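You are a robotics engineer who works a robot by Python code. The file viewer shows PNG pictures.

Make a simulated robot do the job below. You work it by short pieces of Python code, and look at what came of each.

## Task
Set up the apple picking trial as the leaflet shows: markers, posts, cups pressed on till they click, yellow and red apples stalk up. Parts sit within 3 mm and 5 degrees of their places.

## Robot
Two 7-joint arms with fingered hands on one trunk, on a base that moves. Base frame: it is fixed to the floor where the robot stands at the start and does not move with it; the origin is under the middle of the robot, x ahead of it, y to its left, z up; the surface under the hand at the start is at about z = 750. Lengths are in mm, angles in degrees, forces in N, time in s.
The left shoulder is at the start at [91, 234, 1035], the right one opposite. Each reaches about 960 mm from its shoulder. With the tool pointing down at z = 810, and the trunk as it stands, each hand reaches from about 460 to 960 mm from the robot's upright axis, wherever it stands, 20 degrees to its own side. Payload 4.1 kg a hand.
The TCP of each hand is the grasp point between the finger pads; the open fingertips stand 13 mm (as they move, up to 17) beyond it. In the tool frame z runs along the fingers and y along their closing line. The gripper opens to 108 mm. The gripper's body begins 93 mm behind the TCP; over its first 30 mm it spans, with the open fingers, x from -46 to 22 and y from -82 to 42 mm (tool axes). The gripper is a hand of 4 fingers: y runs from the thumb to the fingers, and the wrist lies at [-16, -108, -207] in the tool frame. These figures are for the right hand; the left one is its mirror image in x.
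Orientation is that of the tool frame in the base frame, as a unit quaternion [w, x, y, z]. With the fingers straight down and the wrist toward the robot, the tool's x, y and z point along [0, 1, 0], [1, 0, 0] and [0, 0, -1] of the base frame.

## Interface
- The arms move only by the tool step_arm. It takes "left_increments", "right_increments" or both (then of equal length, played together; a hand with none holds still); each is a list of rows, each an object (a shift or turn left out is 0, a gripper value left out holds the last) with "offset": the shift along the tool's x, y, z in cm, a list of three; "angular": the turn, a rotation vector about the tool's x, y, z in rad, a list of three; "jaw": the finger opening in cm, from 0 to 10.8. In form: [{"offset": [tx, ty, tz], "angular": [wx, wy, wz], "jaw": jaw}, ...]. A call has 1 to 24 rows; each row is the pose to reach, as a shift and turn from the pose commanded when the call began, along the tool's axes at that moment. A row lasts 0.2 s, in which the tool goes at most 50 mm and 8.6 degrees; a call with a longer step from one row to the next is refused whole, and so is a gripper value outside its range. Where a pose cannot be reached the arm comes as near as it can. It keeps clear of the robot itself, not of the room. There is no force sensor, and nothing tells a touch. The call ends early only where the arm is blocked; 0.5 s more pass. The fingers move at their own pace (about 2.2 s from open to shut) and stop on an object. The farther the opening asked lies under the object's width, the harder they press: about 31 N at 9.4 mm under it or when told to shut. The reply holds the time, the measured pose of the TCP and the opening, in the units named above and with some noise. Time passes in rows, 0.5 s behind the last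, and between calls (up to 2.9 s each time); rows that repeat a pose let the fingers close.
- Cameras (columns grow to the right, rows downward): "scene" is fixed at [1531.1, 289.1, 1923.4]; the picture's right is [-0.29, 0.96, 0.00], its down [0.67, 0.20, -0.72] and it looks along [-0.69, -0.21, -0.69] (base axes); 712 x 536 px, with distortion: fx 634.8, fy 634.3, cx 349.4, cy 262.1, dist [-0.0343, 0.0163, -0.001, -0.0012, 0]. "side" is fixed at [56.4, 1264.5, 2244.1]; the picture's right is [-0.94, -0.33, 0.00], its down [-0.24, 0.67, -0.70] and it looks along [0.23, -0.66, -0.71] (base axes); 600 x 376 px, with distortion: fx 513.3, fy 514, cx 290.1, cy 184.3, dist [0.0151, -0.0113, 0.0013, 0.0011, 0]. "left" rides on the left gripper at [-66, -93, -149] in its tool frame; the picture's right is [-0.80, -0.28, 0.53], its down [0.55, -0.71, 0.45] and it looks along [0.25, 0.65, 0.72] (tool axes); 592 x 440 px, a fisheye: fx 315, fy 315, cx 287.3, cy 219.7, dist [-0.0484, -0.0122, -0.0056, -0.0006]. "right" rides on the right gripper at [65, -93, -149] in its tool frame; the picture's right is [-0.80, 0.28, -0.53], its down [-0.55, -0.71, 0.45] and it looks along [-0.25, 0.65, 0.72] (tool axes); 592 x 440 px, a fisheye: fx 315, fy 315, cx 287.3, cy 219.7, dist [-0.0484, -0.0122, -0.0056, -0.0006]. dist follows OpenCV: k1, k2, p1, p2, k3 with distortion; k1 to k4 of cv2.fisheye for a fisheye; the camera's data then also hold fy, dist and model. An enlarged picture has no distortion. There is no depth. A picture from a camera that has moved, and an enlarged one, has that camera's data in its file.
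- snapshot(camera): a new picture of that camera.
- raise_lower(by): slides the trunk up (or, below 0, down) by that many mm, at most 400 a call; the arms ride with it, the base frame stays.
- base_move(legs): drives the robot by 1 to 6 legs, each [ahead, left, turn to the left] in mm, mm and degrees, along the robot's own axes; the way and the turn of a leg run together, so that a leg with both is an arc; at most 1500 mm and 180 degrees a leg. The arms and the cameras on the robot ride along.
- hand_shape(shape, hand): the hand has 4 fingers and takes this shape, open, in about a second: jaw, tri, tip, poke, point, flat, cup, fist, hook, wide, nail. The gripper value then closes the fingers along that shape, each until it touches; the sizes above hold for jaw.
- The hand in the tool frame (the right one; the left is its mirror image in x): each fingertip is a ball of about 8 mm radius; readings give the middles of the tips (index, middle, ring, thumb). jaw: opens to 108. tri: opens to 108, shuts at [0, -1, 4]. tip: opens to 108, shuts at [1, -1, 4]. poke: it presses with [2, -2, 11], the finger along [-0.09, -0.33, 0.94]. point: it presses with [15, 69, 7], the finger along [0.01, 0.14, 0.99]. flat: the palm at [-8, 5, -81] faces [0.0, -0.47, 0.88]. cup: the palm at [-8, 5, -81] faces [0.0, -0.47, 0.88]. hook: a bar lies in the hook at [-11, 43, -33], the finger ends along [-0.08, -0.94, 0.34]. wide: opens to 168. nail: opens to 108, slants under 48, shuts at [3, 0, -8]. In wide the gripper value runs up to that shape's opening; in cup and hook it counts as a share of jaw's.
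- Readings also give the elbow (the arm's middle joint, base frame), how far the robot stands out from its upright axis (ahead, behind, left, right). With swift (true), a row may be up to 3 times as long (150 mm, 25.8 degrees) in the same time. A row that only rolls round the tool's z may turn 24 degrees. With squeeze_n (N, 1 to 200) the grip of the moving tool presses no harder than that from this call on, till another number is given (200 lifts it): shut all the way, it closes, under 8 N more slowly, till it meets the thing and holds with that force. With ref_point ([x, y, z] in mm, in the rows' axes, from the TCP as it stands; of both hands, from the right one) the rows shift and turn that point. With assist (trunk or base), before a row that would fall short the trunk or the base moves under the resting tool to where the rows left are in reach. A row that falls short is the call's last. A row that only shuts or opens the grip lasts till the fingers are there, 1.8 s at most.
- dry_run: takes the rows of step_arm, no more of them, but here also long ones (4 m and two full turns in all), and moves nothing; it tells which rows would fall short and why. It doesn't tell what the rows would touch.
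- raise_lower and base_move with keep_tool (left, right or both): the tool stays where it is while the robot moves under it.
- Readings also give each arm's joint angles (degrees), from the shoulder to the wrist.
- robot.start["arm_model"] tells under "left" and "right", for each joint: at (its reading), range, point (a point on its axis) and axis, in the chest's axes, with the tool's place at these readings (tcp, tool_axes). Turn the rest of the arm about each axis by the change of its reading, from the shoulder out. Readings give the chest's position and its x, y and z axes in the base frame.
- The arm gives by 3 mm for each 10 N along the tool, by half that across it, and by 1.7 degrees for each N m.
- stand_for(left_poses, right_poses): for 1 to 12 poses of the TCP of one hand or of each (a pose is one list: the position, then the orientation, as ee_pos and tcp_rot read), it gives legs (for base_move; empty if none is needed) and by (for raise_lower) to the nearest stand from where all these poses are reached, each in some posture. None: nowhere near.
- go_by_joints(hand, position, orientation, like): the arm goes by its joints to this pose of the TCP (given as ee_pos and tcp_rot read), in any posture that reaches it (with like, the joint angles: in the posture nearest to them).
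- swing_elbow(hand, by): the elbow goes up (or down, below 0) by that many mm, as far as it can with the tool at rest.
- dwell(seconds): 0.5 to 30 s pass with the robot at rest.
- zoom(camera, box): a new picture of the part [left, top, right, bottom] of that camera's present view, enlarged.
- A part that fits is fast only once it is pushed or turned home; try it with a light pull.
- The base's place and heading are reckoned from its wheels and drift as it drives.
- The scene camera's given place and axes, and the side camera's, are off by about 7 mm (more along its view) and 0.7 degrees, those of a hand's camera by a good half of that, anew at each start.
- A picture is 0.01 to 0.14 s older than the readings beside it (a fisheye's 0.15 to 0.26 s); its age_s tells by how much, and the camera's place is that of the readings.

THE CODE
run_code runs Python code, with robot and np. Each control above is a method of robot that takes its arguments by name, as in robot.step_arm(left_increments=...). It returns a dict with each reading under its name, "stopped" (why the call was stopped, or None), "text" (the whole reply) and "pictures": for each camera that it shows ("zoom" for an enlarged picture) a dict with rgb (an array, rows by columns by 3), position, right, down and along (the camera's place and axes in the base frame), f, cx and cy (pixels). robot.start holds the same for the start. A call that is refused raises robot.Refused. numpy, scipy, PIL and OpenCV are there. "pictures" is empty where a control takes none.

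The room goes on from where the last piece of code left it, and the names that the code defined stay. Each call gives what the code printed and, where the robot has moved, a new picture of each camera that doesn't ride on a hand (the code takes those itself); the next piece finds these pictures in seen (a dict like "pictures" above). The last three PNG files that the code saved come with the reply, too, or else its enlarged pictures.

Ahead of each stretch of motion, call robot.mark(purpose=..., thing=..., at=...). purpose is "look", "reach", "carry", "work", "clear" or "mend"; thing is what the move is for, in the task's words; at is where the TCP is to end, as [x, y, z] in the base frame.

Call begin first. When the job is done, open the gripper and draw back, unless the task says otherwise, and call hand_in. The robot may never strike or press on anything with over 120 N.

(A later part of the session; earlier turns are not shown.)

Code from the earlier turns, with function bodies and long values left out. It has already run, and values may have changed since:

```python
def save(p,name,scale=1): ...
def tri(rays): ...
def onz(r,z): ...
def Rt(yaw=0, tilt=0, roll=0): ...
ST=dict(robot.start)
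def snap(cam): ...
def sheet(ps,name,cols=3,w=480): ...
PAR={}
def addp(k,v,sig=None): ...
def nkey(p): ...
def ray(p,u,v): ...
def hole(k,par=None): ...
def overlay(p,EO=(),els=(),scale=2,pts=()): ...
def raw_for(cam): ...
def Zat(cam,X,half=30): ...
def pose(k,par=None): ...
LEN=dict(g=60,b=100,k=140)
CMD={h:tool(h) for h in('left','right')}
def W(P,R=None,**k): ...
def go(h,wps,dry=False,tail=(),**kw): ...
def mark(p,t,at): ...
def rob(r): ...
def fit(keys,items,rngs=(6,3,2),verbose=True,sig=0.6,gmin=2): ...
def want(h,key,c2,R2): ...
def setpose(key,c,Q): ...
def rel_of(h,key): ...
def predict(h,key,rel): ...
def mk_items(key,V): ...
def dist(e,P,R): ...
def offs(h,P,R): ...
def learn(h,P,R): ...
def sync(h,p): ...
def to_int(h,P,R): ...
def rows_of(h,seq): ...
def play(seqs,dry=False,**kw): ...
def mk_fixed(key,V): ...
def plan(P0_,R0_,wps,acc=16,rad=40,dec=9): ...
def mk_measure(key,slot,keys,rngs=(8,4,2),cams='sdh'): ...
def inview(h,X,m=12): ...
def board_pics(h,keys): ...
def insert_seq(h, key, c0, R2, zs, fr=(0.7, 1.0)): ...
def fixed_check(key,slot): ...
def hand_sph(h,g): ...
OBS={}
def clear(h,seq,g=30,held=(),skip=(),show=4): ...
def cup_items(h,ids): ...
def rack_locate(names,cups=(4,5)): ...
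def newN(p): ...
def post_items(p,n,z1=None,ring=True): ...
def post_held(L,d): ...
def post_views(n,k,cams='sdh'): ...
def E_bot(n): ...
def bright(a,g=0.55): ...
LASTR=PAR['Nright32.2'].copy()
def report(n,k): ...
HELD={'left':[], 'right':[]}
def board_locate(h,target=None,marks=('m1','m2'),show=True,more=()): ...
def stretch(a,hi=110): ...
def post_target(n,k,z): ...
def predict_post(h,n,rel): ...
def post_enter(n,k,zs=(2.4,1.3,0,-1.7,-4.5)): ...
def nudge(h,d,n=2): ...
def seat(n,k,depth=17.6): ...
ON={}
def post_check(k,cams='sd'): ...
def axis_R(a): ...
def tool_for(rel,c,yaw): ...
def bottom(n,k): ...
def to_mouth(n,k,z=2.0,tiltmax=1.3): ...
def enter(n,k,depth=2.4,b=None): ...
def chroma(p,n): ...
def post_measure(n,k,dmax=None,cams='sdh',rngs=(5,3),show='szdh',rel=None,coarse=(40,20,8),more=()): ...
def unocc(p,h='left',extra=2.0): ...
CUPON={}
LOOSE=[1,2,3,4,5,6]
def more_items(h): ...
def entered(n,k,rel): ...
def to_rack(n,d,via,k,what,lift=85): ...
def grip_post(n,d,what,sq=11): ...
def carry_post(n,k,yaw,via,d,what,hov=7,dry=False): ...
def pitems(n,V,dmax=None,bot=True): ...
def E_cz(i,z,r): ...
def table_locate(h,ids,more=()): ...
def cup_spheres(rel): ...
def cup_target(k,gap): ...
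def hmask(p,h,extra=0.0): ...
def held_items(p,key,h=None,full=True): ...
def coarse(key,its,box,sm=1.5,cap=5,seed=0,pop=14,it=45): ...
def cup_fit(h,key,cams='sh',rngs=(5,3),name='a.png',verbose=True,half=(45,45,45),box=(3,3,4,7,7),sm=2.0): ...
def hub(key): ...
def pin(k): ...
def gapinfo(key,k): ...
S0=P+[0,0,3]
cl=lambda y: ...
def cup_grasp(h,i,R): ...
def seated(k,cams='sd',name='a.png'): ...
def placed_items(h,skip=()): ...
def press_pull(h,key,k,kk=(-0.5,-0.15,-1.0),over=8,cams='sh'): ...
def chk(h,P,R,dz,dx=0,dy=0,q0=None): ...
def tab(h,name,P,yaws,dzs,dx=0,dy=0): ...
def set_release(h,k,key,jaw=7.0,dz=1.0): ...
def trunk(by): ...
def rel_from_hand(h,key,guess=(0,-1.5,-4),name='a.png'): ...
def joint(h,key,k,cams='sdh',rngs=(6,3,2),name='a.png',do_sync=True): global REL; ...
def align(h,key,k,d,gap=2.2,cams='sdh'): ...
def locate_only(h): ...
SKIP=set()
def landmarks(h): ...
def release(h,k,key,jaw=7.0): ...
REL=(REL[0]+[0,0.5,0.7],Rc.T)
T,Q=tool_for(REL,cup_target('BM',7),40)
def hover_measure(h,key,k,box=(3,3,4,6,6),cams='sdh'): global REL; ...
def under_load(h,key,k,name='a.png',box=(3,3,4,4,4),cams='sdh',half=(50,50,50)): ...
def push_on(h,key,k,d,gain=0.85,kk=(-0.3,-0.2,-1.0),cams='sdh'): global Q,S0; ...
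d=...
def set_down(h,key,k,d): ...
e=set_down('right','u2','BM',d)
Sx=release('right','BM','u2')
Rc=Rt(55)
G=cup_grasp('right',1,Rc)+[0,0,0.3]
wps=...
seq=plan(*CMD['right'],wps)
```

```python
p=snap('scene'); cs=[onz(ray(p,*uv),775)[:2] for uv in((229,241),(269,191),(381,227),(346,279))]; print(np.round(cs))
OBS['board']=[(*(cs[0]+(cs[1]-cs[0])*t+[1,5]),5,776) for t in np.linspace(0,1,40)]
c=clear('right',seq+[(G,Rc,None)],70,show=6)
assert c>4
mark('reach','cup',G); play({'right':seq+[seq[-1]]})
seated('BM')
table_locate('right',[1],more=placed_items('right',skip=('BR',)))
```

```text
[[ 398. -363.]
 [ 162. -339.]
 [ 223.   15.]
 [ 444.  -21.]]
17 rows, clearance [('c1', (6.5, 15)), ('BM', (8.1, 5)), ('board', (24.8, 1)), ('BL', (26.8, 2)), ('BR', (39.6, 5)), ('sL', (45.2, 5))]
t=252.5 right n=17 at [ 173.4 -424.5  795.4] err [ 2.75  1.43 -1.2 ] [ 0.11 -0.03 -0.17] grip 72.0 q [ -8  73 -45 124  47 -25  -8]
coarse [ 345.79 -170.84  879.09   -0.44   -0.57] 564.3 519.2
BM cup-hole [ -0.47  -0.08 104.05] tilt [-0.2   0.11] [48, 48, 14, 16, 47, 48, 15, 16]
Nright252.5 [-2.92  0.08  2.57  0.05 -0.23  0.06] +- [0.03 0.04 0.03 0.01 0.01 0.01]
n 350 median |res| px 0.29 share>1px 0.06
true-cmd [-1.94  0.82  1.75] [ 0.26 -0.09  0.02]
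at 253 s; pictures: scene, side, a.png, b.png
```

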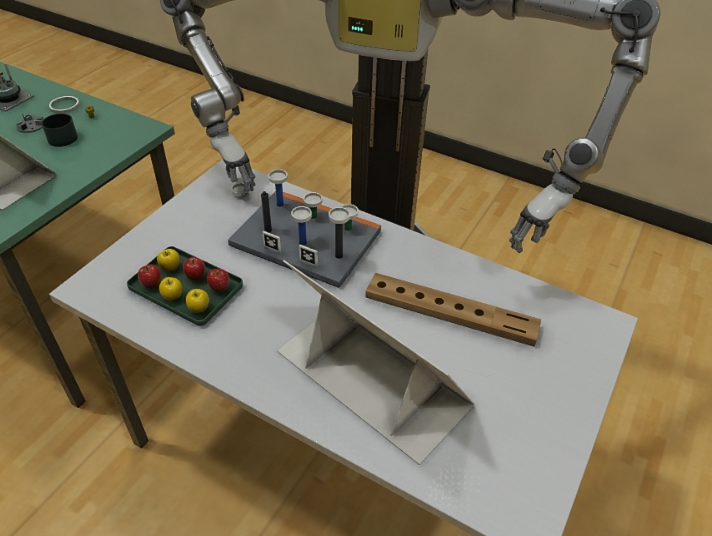

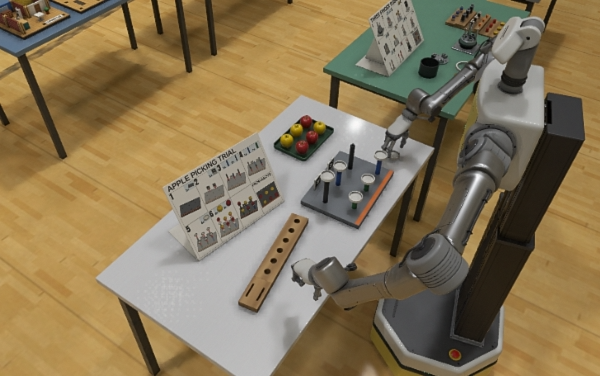

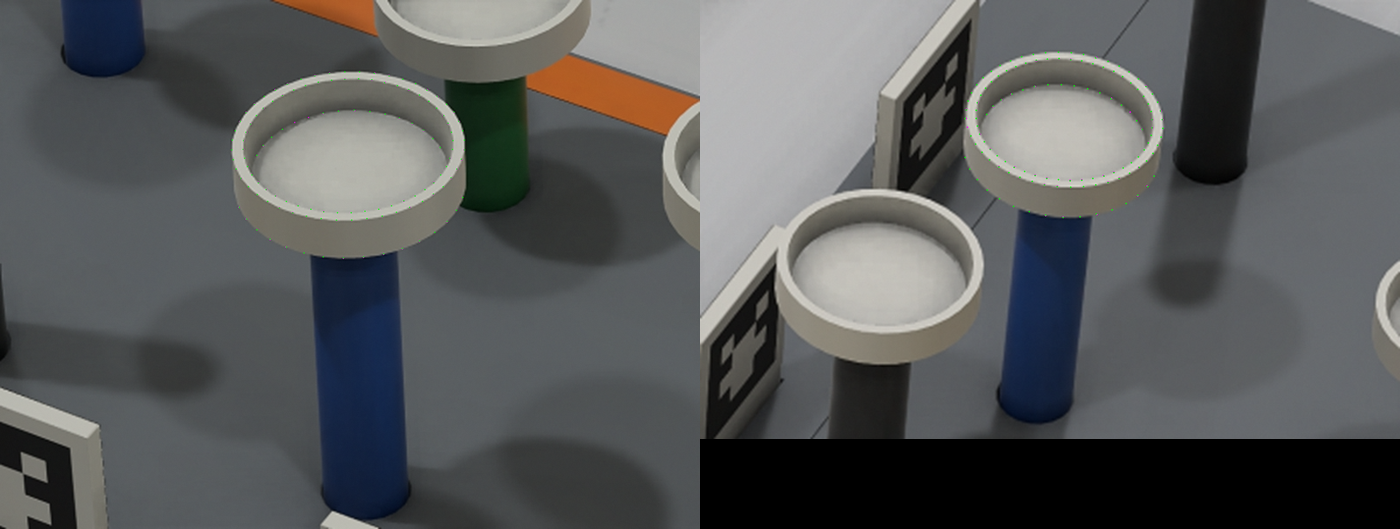

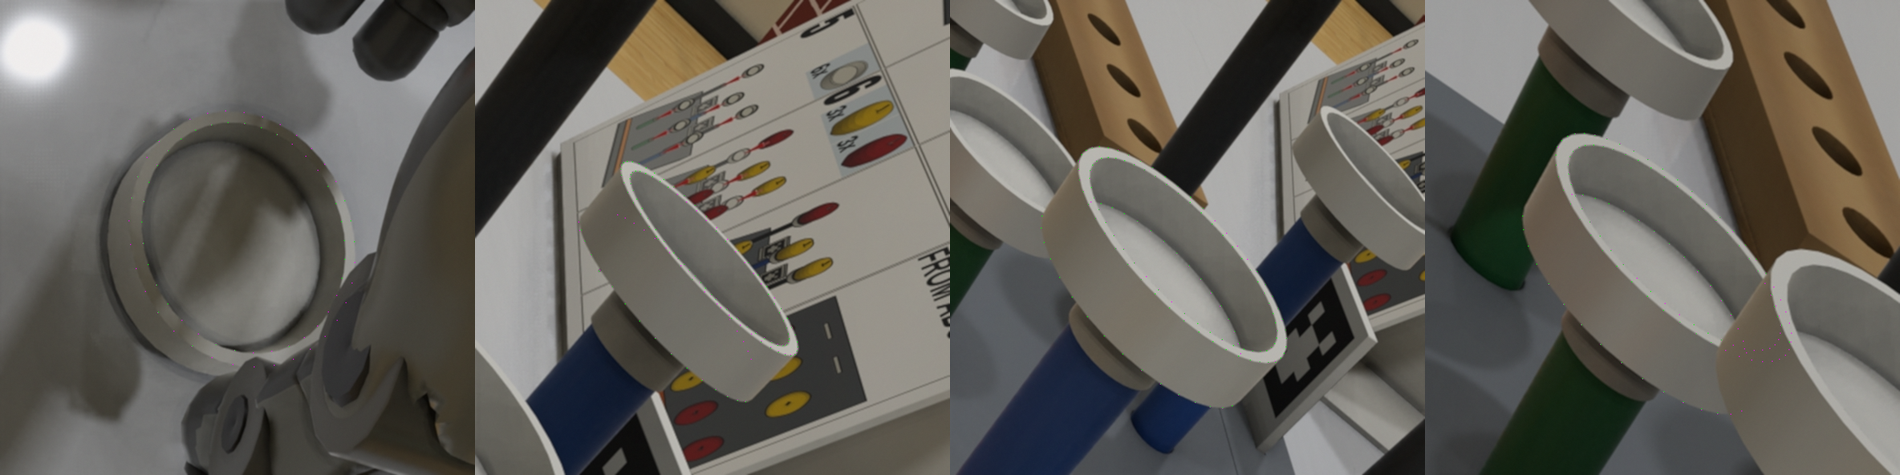

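```python
G=cup_grasp('right',1,Rc)+[0,0,-0.2]; mark('reach','cup',G)
go('right',[W(G+[0,0,10],Rc,v=18,r=6),W(G,Rc,v=18)],tail=[0],squeeze_n=20); print(ST['right_fingertips'])
OBS.pop('c1'); LOOSE.remove(1)
p=raw_for('right'); newN(p); PAR[nkey(p)]=LASTR.copy()
REL=rel_from_hand('right','u1',guess=(0,-1.5,-3),name='b.png')
assert 36<ST['right_grip_width']<50 and -6<REL[0][2]<0.5
REL=(REL[0]+[0,0.5,0],Rc.T)
T,Q=tool_for(REL,cup_target('BR',6),55); P0_,Q0=CMD['right']; print(T)
wps=[W(P0_+[0,0,60],v=30),W([255,-385,950],r=50),W(T+[-12,-18,26],Q,r=20),W(T+[0,0,12],Q,r=10,v=25),W(T,Q,v=12)]
seq=plan(*CMD['right'],wps); c=clear('right',seq,46,cup_spheres(REL),show=6); r=play({'right':seq},dry=True)
assert c>3.5 and 'every row is in reach' in r['text']
mark('carry','cup',T)
play({'right':seq+[seq[-1]]}); print(ST['right_fingertips'])
d=hover_measure('right','u1','BR')
```

```text
t=255.2 right n=5 at [ 173.  -424.3  767.4] err [ 2.35  1.63 -2.7 ] [-0.26  0.32 -0.17] grip 45.0 q [ -6  70 -47 120  47 -25 -10]
[[10.1, 25.6, 3.6], [-9.1, 26.9, 3.6], [-26.6, -8.1, -59.6], [-3.0, -36.0, 3.8]]
coarse [ 168.39 -427.5   774.05    0.61   -1.2 ] 147.2 98.2
u1 [ 167.6  -428.    775.34    0.49   -0.21] +- [0.22 0.13 0.4  0.25 0.19]
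n 71 median |res| px 0.22 share>1px 0.07
[24, 29, 8, 10]
right [-0.63 -3.72 -4.13] [-0.   -0.01 -1.  ]
[ 325.85 -276.02  930.13]
13 rows, clearance [('BR', (5.2, 34)), ('board', (35.6, 1)), ('FR', (48.5, 2)), ('BM', (59.7, 0)), ('sR', (94.1, 5)), ('FM', (120.2, 24))]
13 rows; ['every row is in reach']
t=259.2 right n=14 at [ 329.2 -276.3  929.9] err [ 3.35 -0.28 -0.23] [ 0.18  0.18 -0.02] grip 40.5 q [ 25  59 -47 128  51 -55  10]
[[8.6, 25.8, 4.2], [-10.0, 25.9, 3.7], [-27.7, -4.2, -71.5], [-2.7, -33.4, 3.1]]
Nright259.2 [-2.45 -0.31  0.62  0.09 -0.18 -0.04] +- [0.02 0.02 0.03 0.01 0.01 0.  ]
n 702 median |res| px 0.32 share>1px 0.12
true-cmd [ 0.04 -0.7   0.96] [0.43 0.01 0.  ]
pred [ 324.56 -279.76  935.19    0.43    0.01]
coarse [ 324.52 -279.51  935.42    0.83   -0.29] 419.9 399.9
[19, 18, 3, 8, 27, 30, 8, 9, 24, 24, 6, 10]
u1 [ 324.5  -279.38  935.52    0.68   -0.59] +- [0.02 0.02 0.02 0.08 0.06]
Nright259.2 [-2.47 -0.3   0.6   0.09 -0.2  -0.04] +- [0.02 0.01 0.03 0.01 0.01 0.  ]
n 869 median |res| px 0.29 share>1px 0.1
[(20, -0.1), (39, -0.0), (41, -0.2), (16, -0.2), (16, -0.7), (47, -0.2), (48, -0.3), (16, -0.4), (16, -0.3), (48, 0.1), (48, 0.1), (16, 0.0), (9, -0.1), (48, 0.1), (48, -0.1), (16, -0.4), (16, 0.3), (44, -0.2), (48, -0.4), (16, -1.0), (15, -0.1), (31, -0.2), (28, -0.2), (17, -0.2), (18, -0.3), (2, -0.7), (8, 0.2), (26, -0.1), (30, -0.3), (6, 0.5), (9, 0.0), (24, -0.0), (24, -0.1), (6, 0.1), (9, -0.3)]
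true-cmd [ 0.01 -0.7   0.94] [ 0.42 -0.   -0.  ]
rel [-0.4  -2.93 -4.48] [ 0.01 -0.01 -1.  ]
hub-pin [ 0.2  -0.08  7.27] tilt [ 0.68 -0.59] post [ 324.52 -279.03  897.15    0.02    0.12]
at 259 s; pictures: scene, side, b.png, a.png
```

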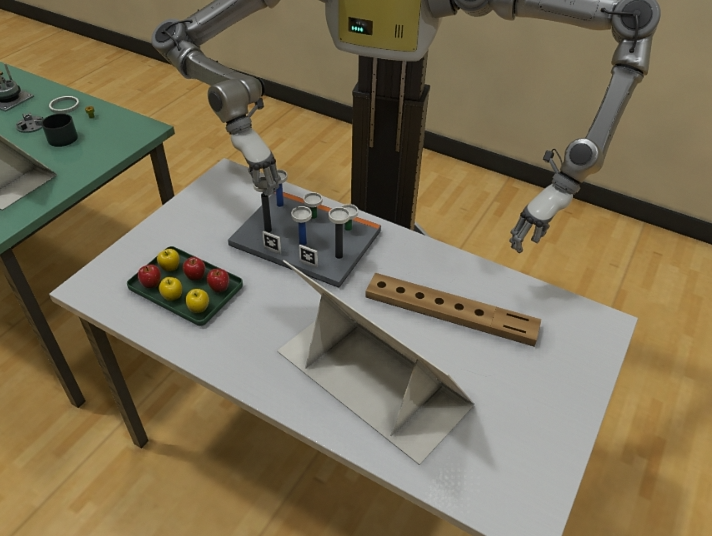

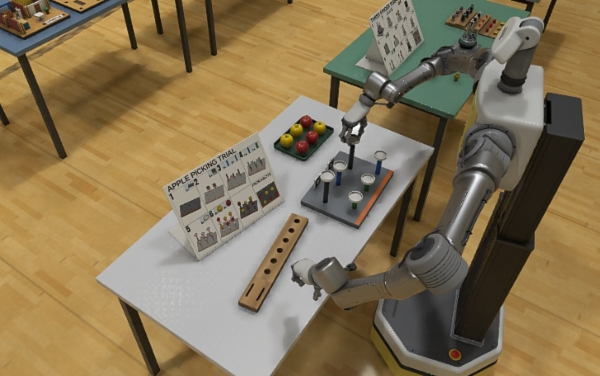

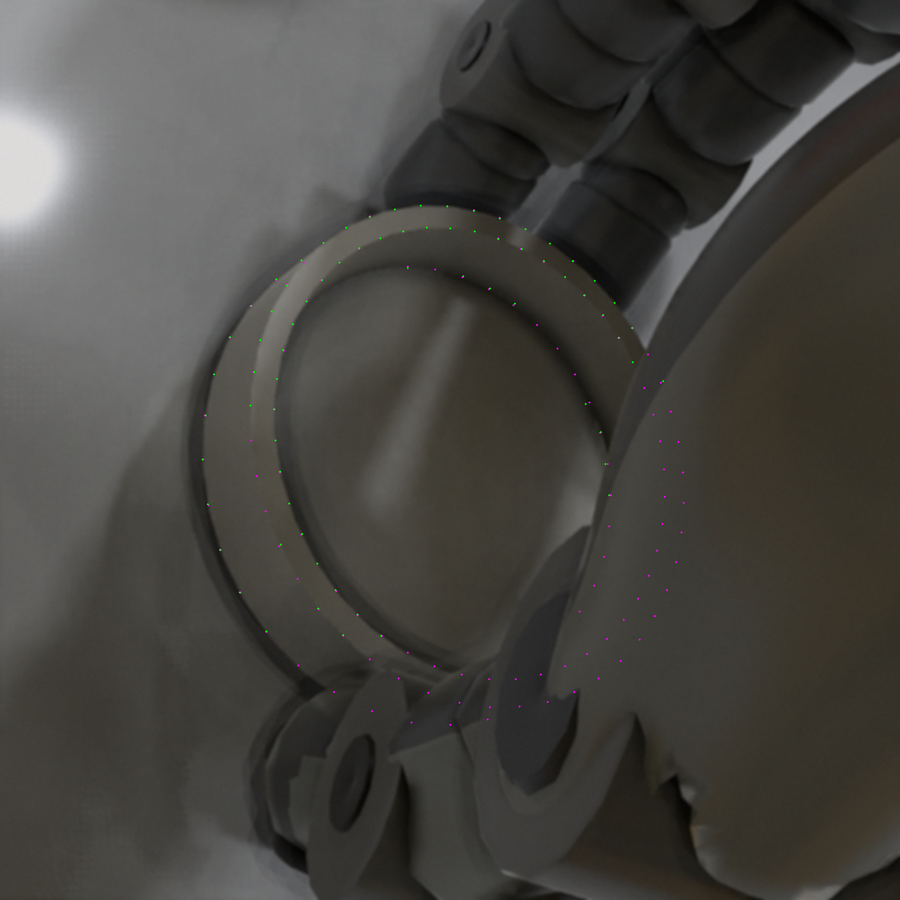

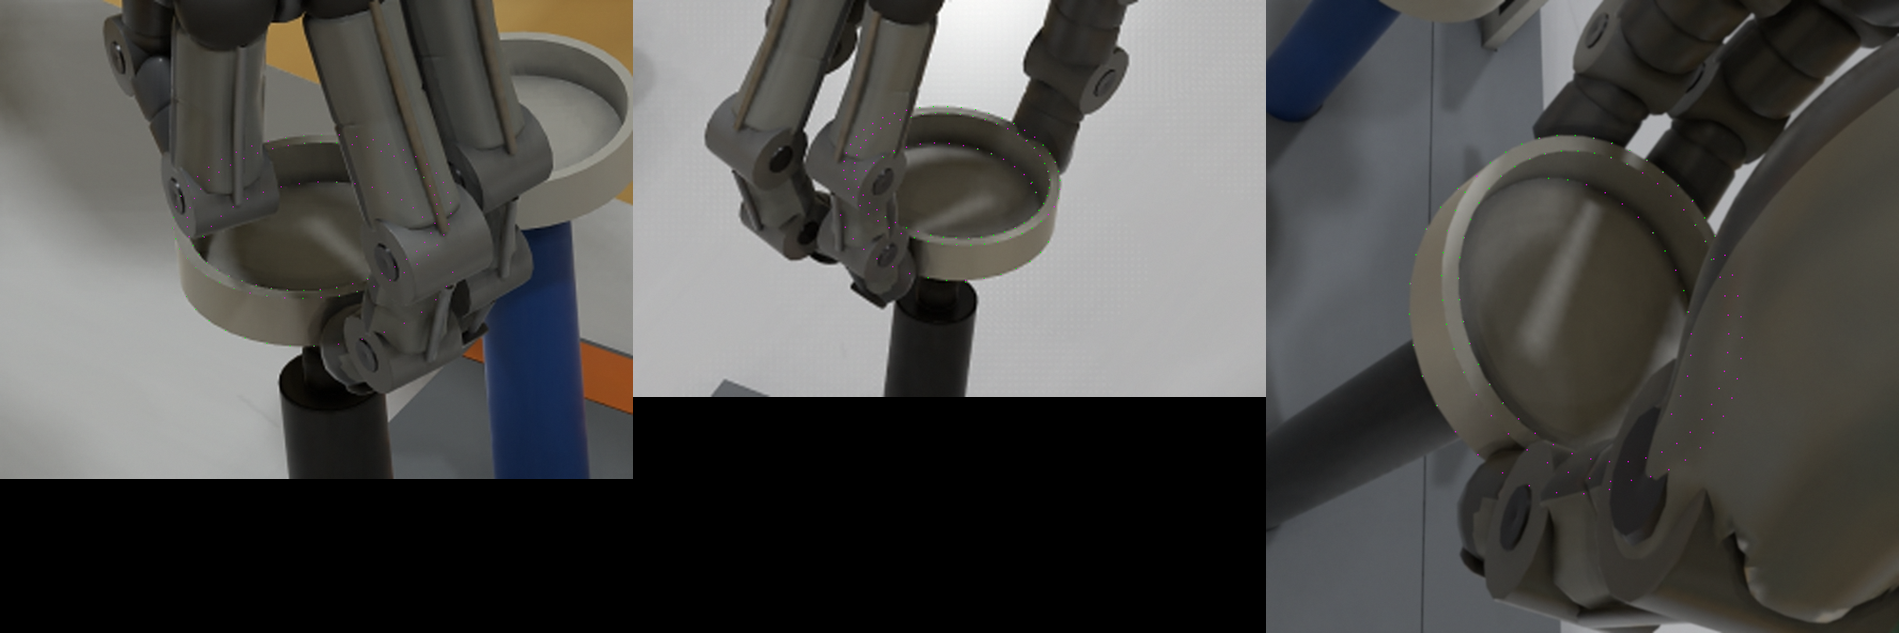

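```python
d=push_on('right','u1','BR',d)
if d[2]<-3.5: d=press_pull('right','u1','BR',kk=(-0.3,-0.2,-1.0),over=8.5,cams='sdh')
```

```text
t=261.3 right n=8 at [ 329.  -276.4  914.8] err [3.91 0.65 1.91] [-0.14  0.15 -0.16] grip 40.0 q [ 24  58 -48 126  50 -54  10]
Nright261.3 [-2.26 -0.39  0.07  0.1  -0.2  -0.01] +- [0.02 0.02 0.04 0.01 0.01 0.  ]
n 659 median |res| px 0.32 share>1px 0.15
true-cmd [1.3  0.75 2.75] [-0.02 -0.07 -0.03]
coarse [ 325.16 -279.2   920.73    0.82    1.05] 413.4 352.9
[19, 20, 2, 8, 29, 33, 10, 10, 27, 24, 4, 11]
hub-pin [ 0.12  0.53 -7.38] tilt [1.21 1.01] post [ 324.52 -279.03  897.15    0.02    0.12]
rel [-0.44 -2.93 -5.24]
t=263.2 right n=7 at [ 329.  -275.   919.3] err [ 3.31  1.65 -2.59] [-0.32  0.33 -0.16] grip 39.4 q [ 25  58 -48 127  50 -55  10]
[[9.7, 26.5, 4.9], [-9.6, 26.6, 4.7], [-27.7, -4.2, -71.5], [-2.7, -33.4, 3.1]]
Nright263.2 [-3.22  0.56  0.23  0.14 -0.19  0.03] +- [0.02 0.02 0.04 0.01 0.01 0.  ]
n 663 median |res| px 0.32 share>1px 0.13
true-cmd [ 0.34  0.59 -0.59] [-0.16  0.14 -0.01]
coarse [ 324.27 -278.54  925.51    0.49    0.57] 422.0 414.2
[19, 19, 4, 8, 29, 31, 10, 10, 28, 24, 6, 10]
hub-pin [-0.28  0.68 -2.58] tilt [0.81 0.36] post [ 324.52 -279.03  897.15    0.02    0.12]
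rel [-0.15 -3.06 -4.37]
at 263 s; pictures: scene, side, a.png, b.png
```

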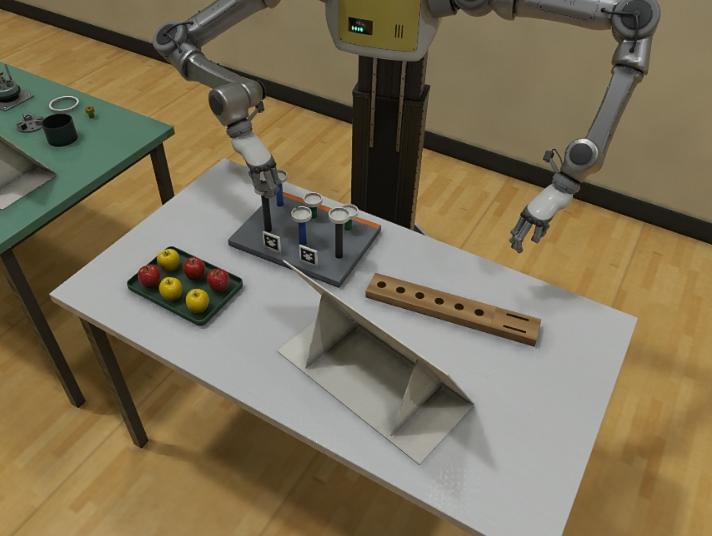

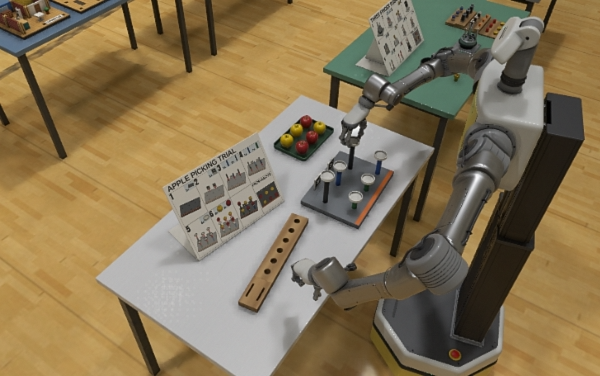

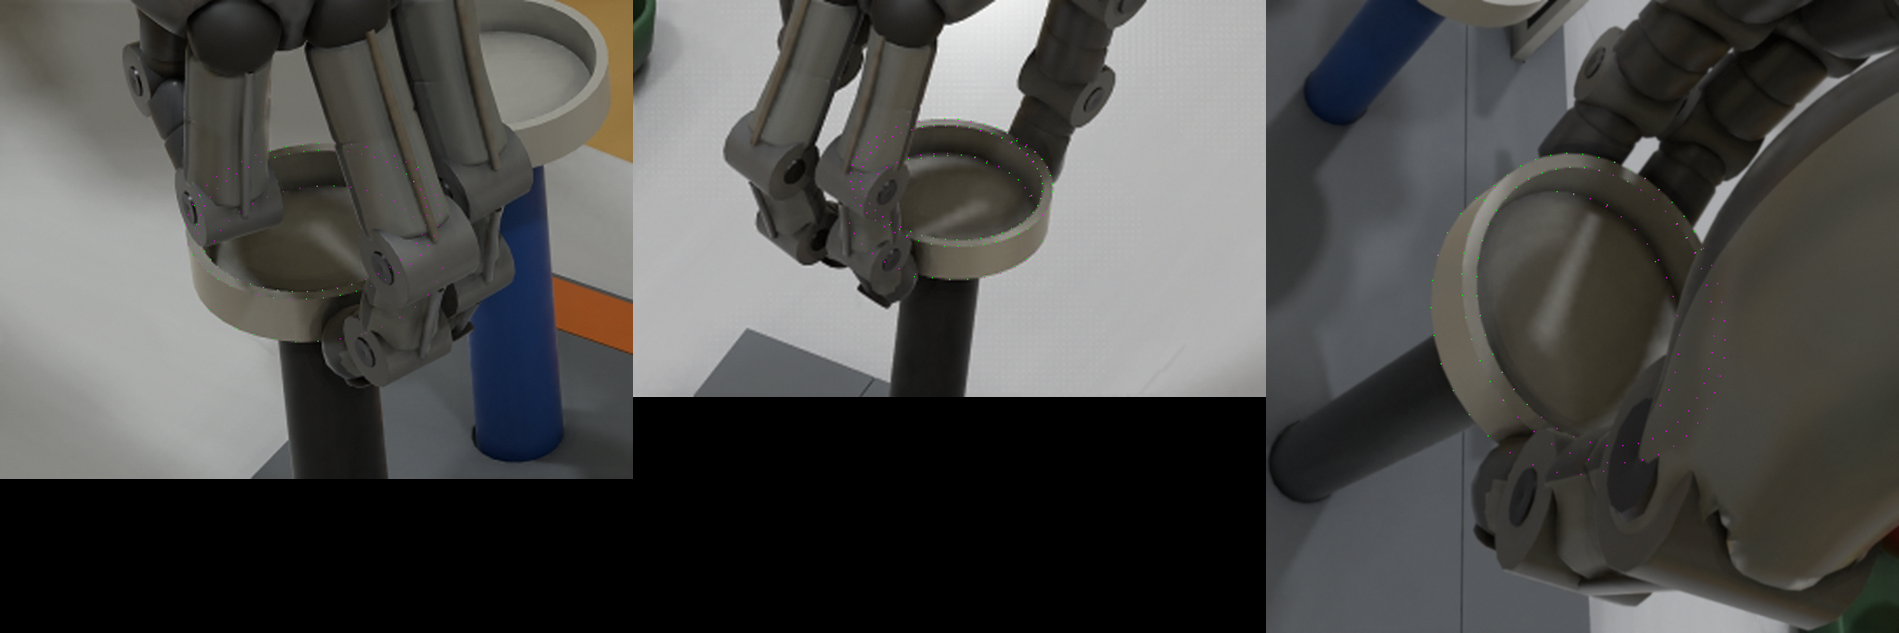

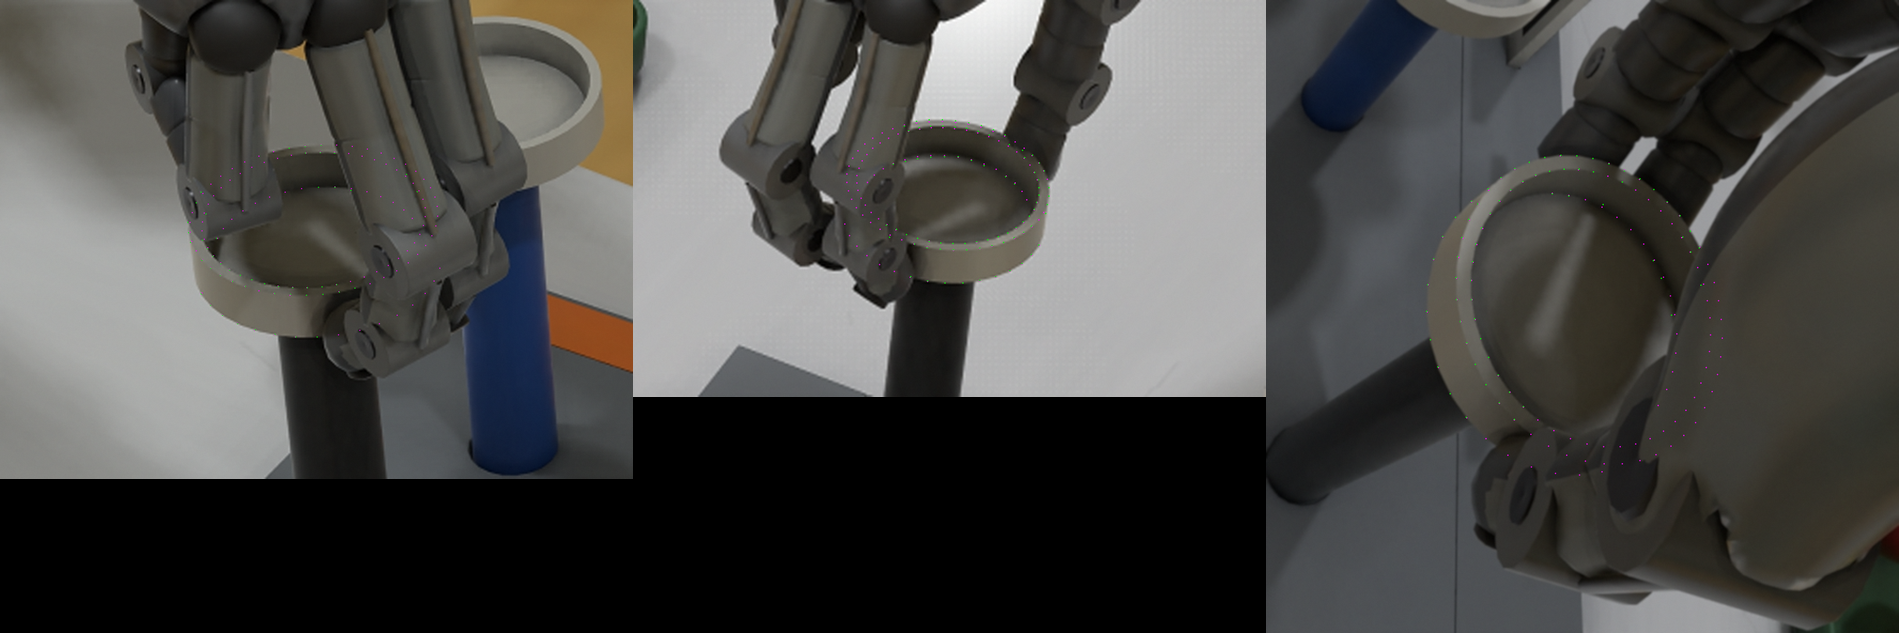

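```python
g=lambda p:(255*(p['rgb']/255.)**0.5).astype(np.uint8)
sheet([g(Zat('side',PAR['u1'][:3]-[0,0,25],25)),g(Zat('scene',PAR['u1'][:3]-[0,0,25],25))],'a.png',2,700)
AC=np.array([570,-412,785.])
pa=Zat('scene',AC,150); pb=Zat('side',AC,150); save(pa,'b.png',2); save(pb,'c.png',2)
```

```text
at 263 s; pictures: a.png, b.png, c.png
```

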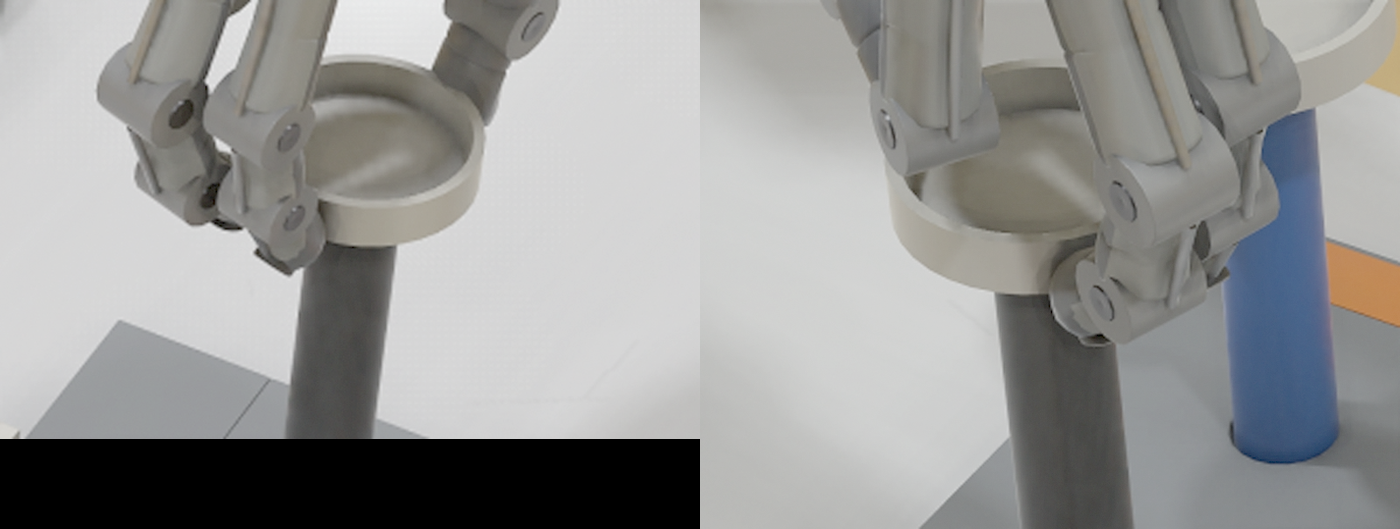

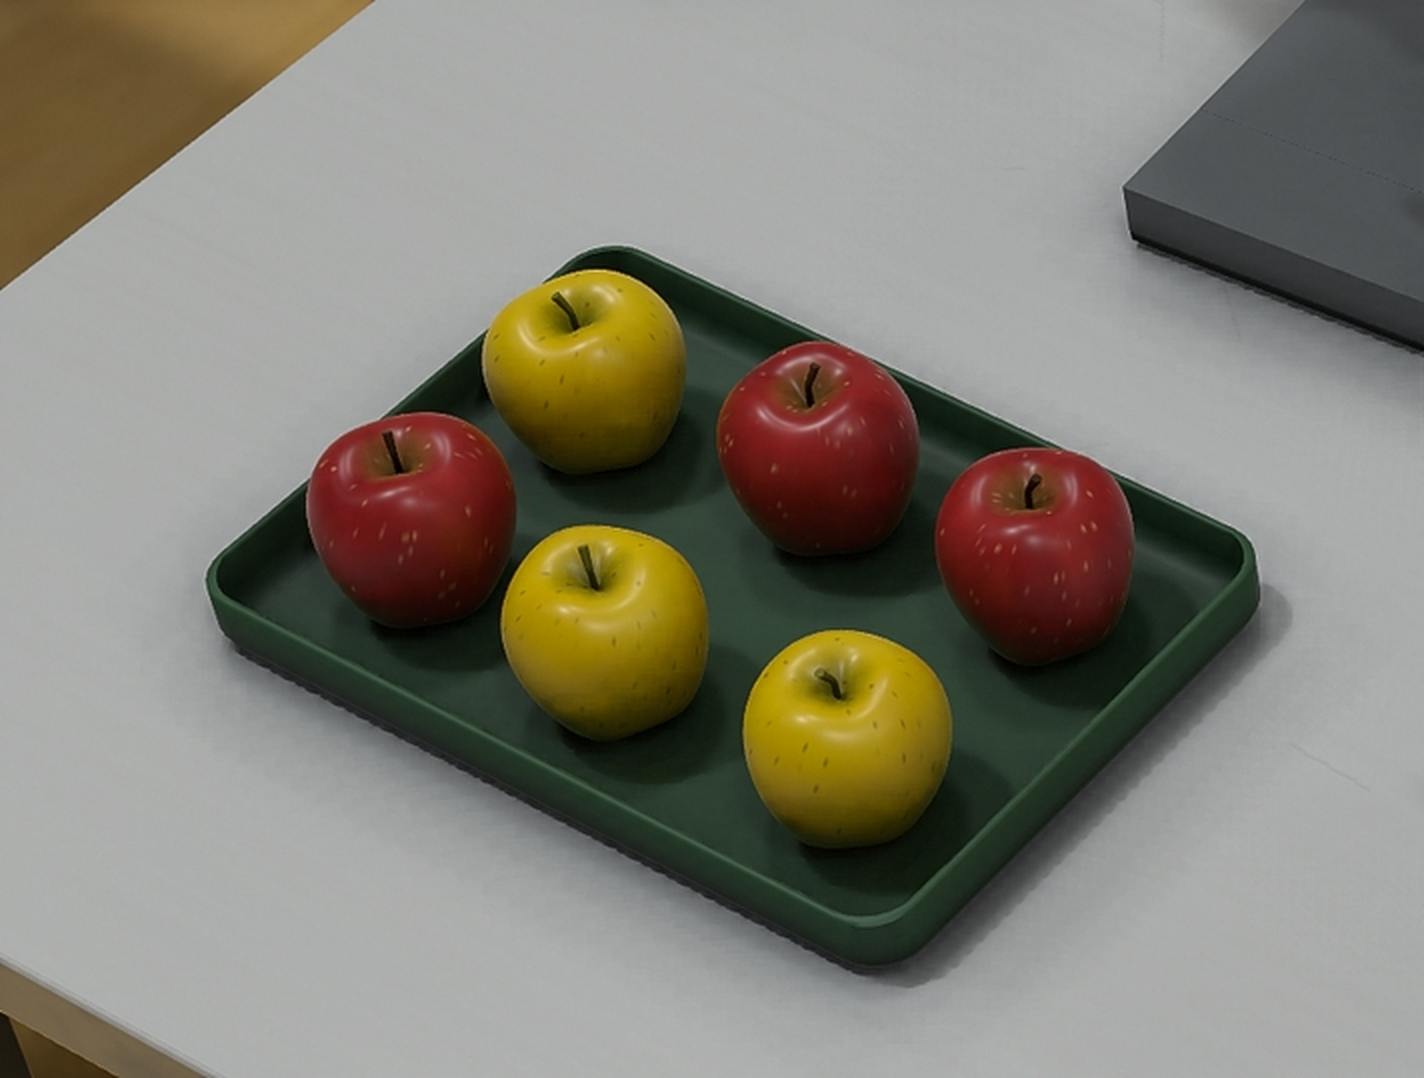

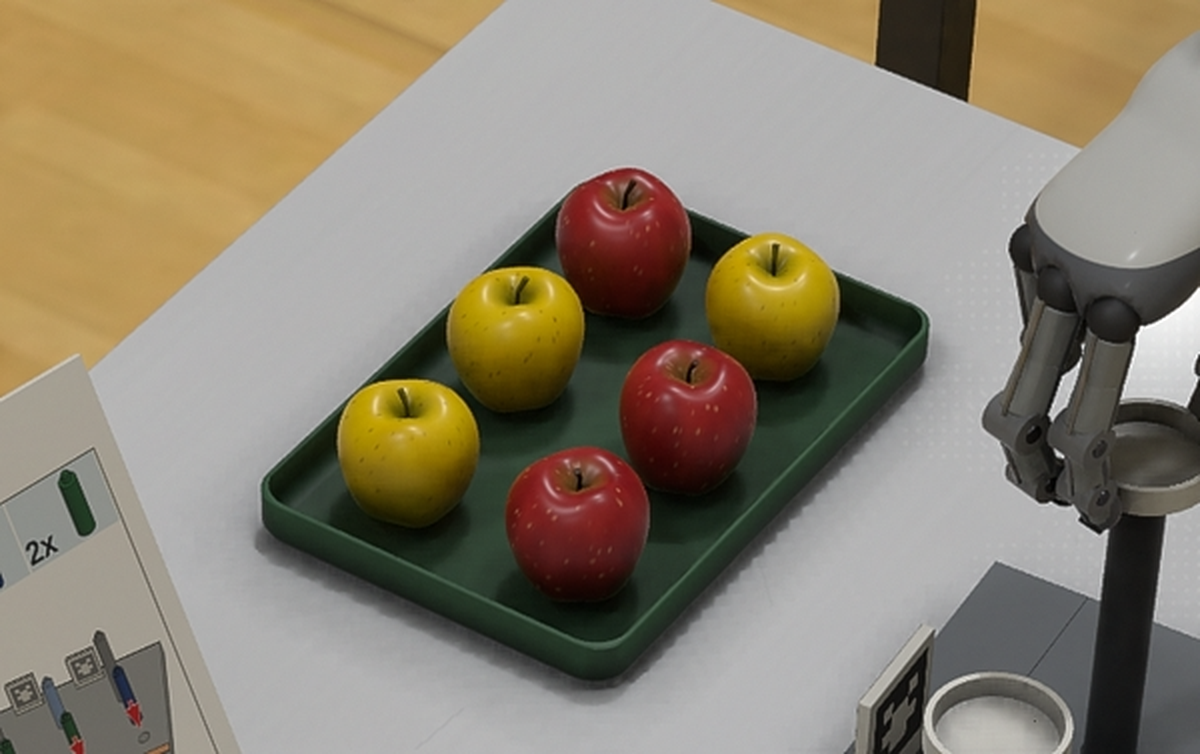

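```python
def sup(par,psi):
    c=par['ash']; k=np.array([0,2,3,4]); return np.cos(np.outer(psi,k))@c, -(np.sin(np.outer(psi,k))*k)@c
def E_apple(key,n=48):
    def f(par,o):
        c,R=pose(key,par); s=par['s'+key][0]; d=o-c; L=np.linalg.norm(d); d/=L; a=np.cross(d,[0,0,1.]); a/=np.linalg.norm(a); b=np.cross(d,a)
        t=np.linspace(0,2*np.pi,n,endpoint=False); E=np.outer(np.cos(t),a)+np.outer(np.sin(t),b); sn=np.full(n,29/L)
        for _ in range(2):
            N=E*np.sqrt(1-sn**2)[:,None]+d*sn[:,None]; Nl=N@R; psi=np.arccos(np.clip(Nl[:,2],-1,1)); h,hp=sup(par,psi); sn=h*s/L
        rr=np.maximum(np.hypot(Nl[:,0],Nl[:,1]),1e-6); ep=np.c_[np.cos(psi)*Nl[:,0]/rr,np.cos(psi)*Nl[:,1]/rr,-np.sin(psi)]
        X=((Nl*h[:,None]+ep*hp[:,None])*s)@R.T+c
        return X,N,np.cross(d,E)
    return f
def appimg(p,col):
    im=p['rgb'].astype(float)+6; R_,G_,B_=im[...,0],im[...,1],im[...,2]
    v=(R_-B_)/(R_+B_) if col=='y' else (R_-G_)/(R_+G_)
    q=dict(p); q['rgb']=np.repeat(np.clip(v*200+40,0,255)[...,None],3,2).astype(np.uint8); return q
addp('ash',[29,0,0,0],[5,3,3,2])
px={'y1':((585,370),(772,306)),'r1':((818,448),(688,416)),'r2':((1035,555),(578,523)),'r3':((412,520),(624,243)),'y2':((605,632),(516,338)),'y3':((847,738),(409,452))}
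its=[]; VA={}
for n,(u,v) in px.items():
    X,e=tri([ray(pa,u[0]/2,u[1]/2),ray(pb,v[0]/2,v[1]/2)]); addp('a'+n,np.r_[X,0,0],[5,5,5,.01,.01]); addp('sa'+n,[1.0],[.03]); print(n,X,np.round(e,1))
    VA[n]=[Zat(c,X,45) for c in('scene','side')]
    for p in VA[n]: its.append((p,E_apple('a'+n),0))
EO=fit(['ash']+['a'+n for n in px]+['sa'+n for n in px],its,(16,8,5),gmin=3)
sheet([overlay(p,EO) for n in px for p in VA[n]],'a.png',4,480)
```

```text
y1 [ 517.68 -478.86  782.41] [0. 0.]
r1 [ 528.45 -400.4   783.62] [0. 0.]
r2 [ 549.22 -324.61  783.51] [0.3 0.3]
r3 [ 586.39 -496.08  783.06] [0.2 0.2]
y2 [ 608.8  -425.31  781.66] [0. 0.]
y3 [ 625.67 -344.69  781.65] [0.1 0.1]
ash [28.69  0.38 -1.6  -0.98] +- [0.37 0.18 0.07 0.09]
ay1 [ 517.63 -477.87  780.13   -0.     -0.  ] +- [0.09 0.11 0.16 0.01 0.01]
ar1 [ 528.79 -399.52  781.72    0.     -0.  ] +- [0.09 0.1  0.17 0.01 0.01]
ar2 [ 548.93 -323.64  781.8    -0.      0.  ] +- [0.09 0.1  0.17 0.01 0.01]
ar3 [ 586.55 -494.85  782.49   -0.     -0.  ] +- [0.08 0.09 0.16 0.01 0.01]
ay2 [ 608.76 -424.51  780.33    0.      0.  ] +- [0.09 0.1  0.16 0.01 0.01]
ay3 [ 626.32 -343.79  780.88   -0.      0.  ] +- [0.09 0.11 0.16 0.01 0.01]
say1 [0.99] +- [0.01]
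sar1 [1.] +- [0.01]
sar2 [1.01] +- [0.01]
sar3 [1.01] +- [0.01]
say2 [0.99] +- [0.01]
say3 [0.99] +- [0.01]
n 500 median |res| px 1.5 share>1px 0.62
at 263 s; pictures: a.png
```

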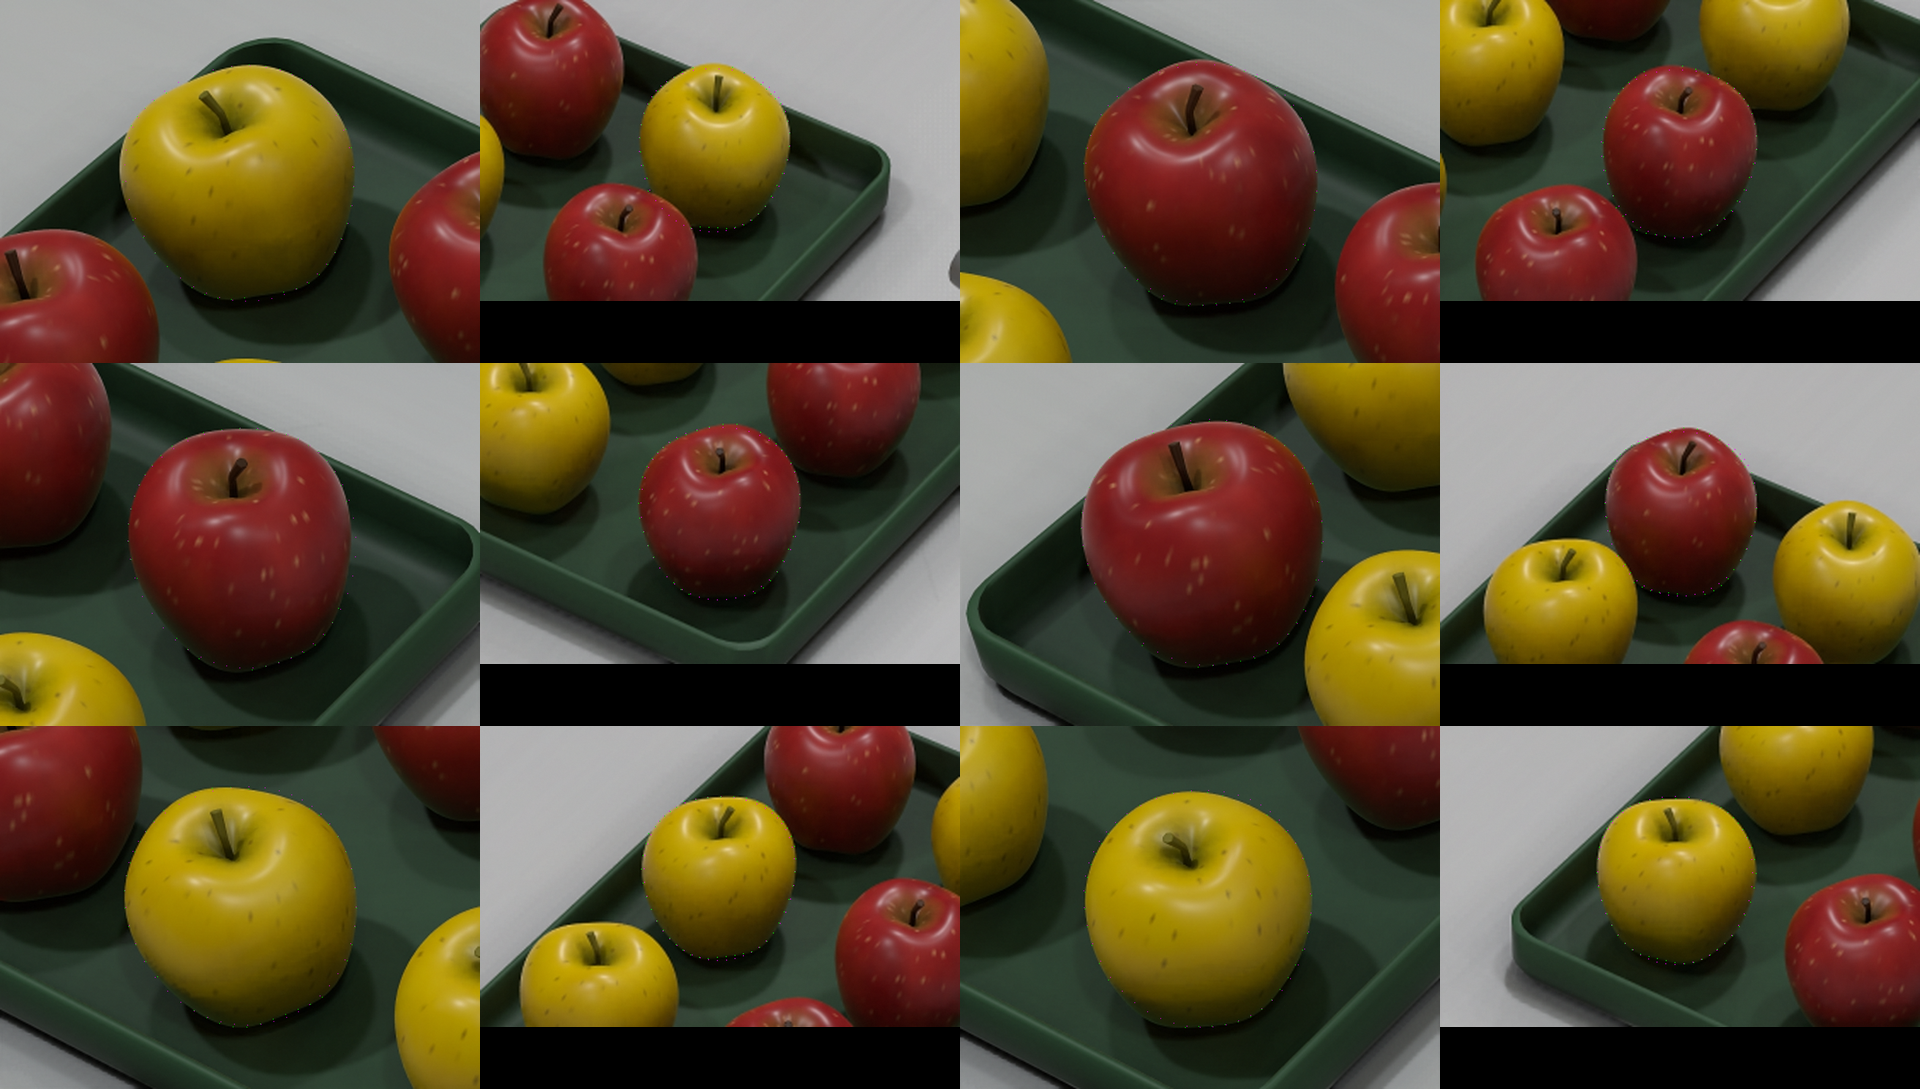

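```python
def sup(par,psi,col):
    c=par['ash'+col]; k=np.array([0,2,3,4]); return np.cos(np.outer(psi,k))@c, -(np.sin(np.outer(psi,k))*k)@c
def E_apple(key,n=48):
    col=key[1]
    def f(par,o):
        c,R=pose(key,par); d=o-c; L=np.linalg.norm(d); d/=L; a=np.cross(d,[0,0,1.]); a/=np.linalg.norm(a); b=np.cross(d,a)
        t=np.linspace(0,2*np.pi,n,endpoint=False); E=np.outer(np.cos(t),a)+np.outer(np.sin(t),b); sn=np.full(n,29/L)
        for _ in range(2):
            N=E*np.sqrt(1-sn**2)[:,None]+d*sn[:,None]; Nl=N@R; psi=np.arccos(np.clip(Nl[:,2],-1,1)); h,hp=sup(par,psi,col); sn=h/L
        rr=np.maximum(np.hypot(Nl[:,0],Nl[:,1]),1e-6); ep=np.c_[np.cos(psi)*Nl[:,0]/rr,np.cos(psi)*Nl[:,1]/rr,-np.sin(psi)]
        return (Nl*h[:,None]+ep*hp[:,None])@R.T+c,N,np.cross(d,E)
    return f
for col in 'yr': addp('ash'+col,PAR['ash'],[5,3,3,2])
its=[(p,E_apple('a'+n),0) for n in px for p in VA[n]]
EO=fit(['ashy','ashr']+['a'+n for n in px],its,(10,8),gmin=3,sig=2)
psi=np.radians(np.arange(0,181,15))
for col in 'yr':
    h,hp=sup(PAR,psi,col); print(col,'r',np.round(h*np.sin(psi)+hp*np.cos(psi),1),'\n  z',np.round(h*np.cos(psi)-hp*np.sin(psi),1))
ps=[Zat('right',PAR[CUPON[k]][:3]-[0,0,5],36) for k in('FR','FM','BM')]
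its=[]
for p,k in zip(ps,('FR','FM','BM')): its+=held_items(p,CUPON[k])
ps2=[Zat(c,PAR[CUPON[k]][:3]-[0,0,5],36) for k in('FM','BM') for c in('scene','side')]
for p,k in zip(ps2,('FM','FM','BM','BM')): its+=held_items(p,CUPON[k])
sv=PAR['cupe'].copy(); EO=fit(['cupe'],its,(8,5,3)); ce=PAR['cupe'].copy()
sheet([overlay(p,EO) for p in ps],'a.png',3,640); PAR['cupe']=sv
sheet([bright(Zat('scene',[545,-268,760],35)['rgb']),bright(Zat('side',[475,-520,760],35)['rgb']),bright(Zat('scene',[475,-520,760],35)['rgb']),bright(Zat('scene',[685,-310,760],35)['rgb'])],'b.png',2,800)
```

```text
ashy [28.35  0.22 -1.19 -0.93] +- [0.2  0.33 0.13 0.17]
ashr [29.45  1.19 -2.03 -0.85] +- [0.24 0.39 0.15 0.19]
ay1 [ 517.62 -477.84  780.93   -0.     -0.  ] +- [0.12 0.15 0.25 0.01 0.01]
ar1 [ 529.06 -399.3   780.81    0.     -0.  ] +- [0.14 0.14 0.32 0.01 0.01]
ar2 [ 548.98 -323.71  781.11   -0.      0.  ] +- [0.13 0.13 0.3  0.01 0.01]
ar3 [ 586.55 -494.99  781.58   -0.      0.  ] +- [0.12 0.14 0.29 0.01 0.01]
ay2 [ 608.87 -424.52  780.87    0.      0.  ] +- [0.12 0.13 0.25 0.01 0.01]
ay3 [ 626.27 -344.09  780.96   -0.     -0.  ] +- [0.13 0.14 0.25 0.01 0.01]
n 533 median |res| px 1.77 share>1px 0.7
y r [ 0.  12.4 20.  22.8 24.1 26.  27.2 25.7 22.  18.  13.8  7.9  0. ] 
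  z [ 26.4  24.9  21.8  19.8  18.1  13.1   3.6  -7.8 -16.9 -22.2 -25.4 -27.8 -28.8]
r r [ 0.  13.2 21.3 23.8 24.6 26.2 27.4 25.7 21.1 15.7 10.7  5.7  0. ] 
  z [ 27.8  26.1  22.9  21.1  20.   15.7   6.1  -6.7 -17.9 -25.1 -29.  -31.1 -31.8]
cupe [ -8.02  21.92 -11.14  25.89] +- [0.05 0.03 0.05 0.03]
n 880 median |res| px 0.31 share>1px 0.06
at 263 s; pictures: a.png, b.png
```

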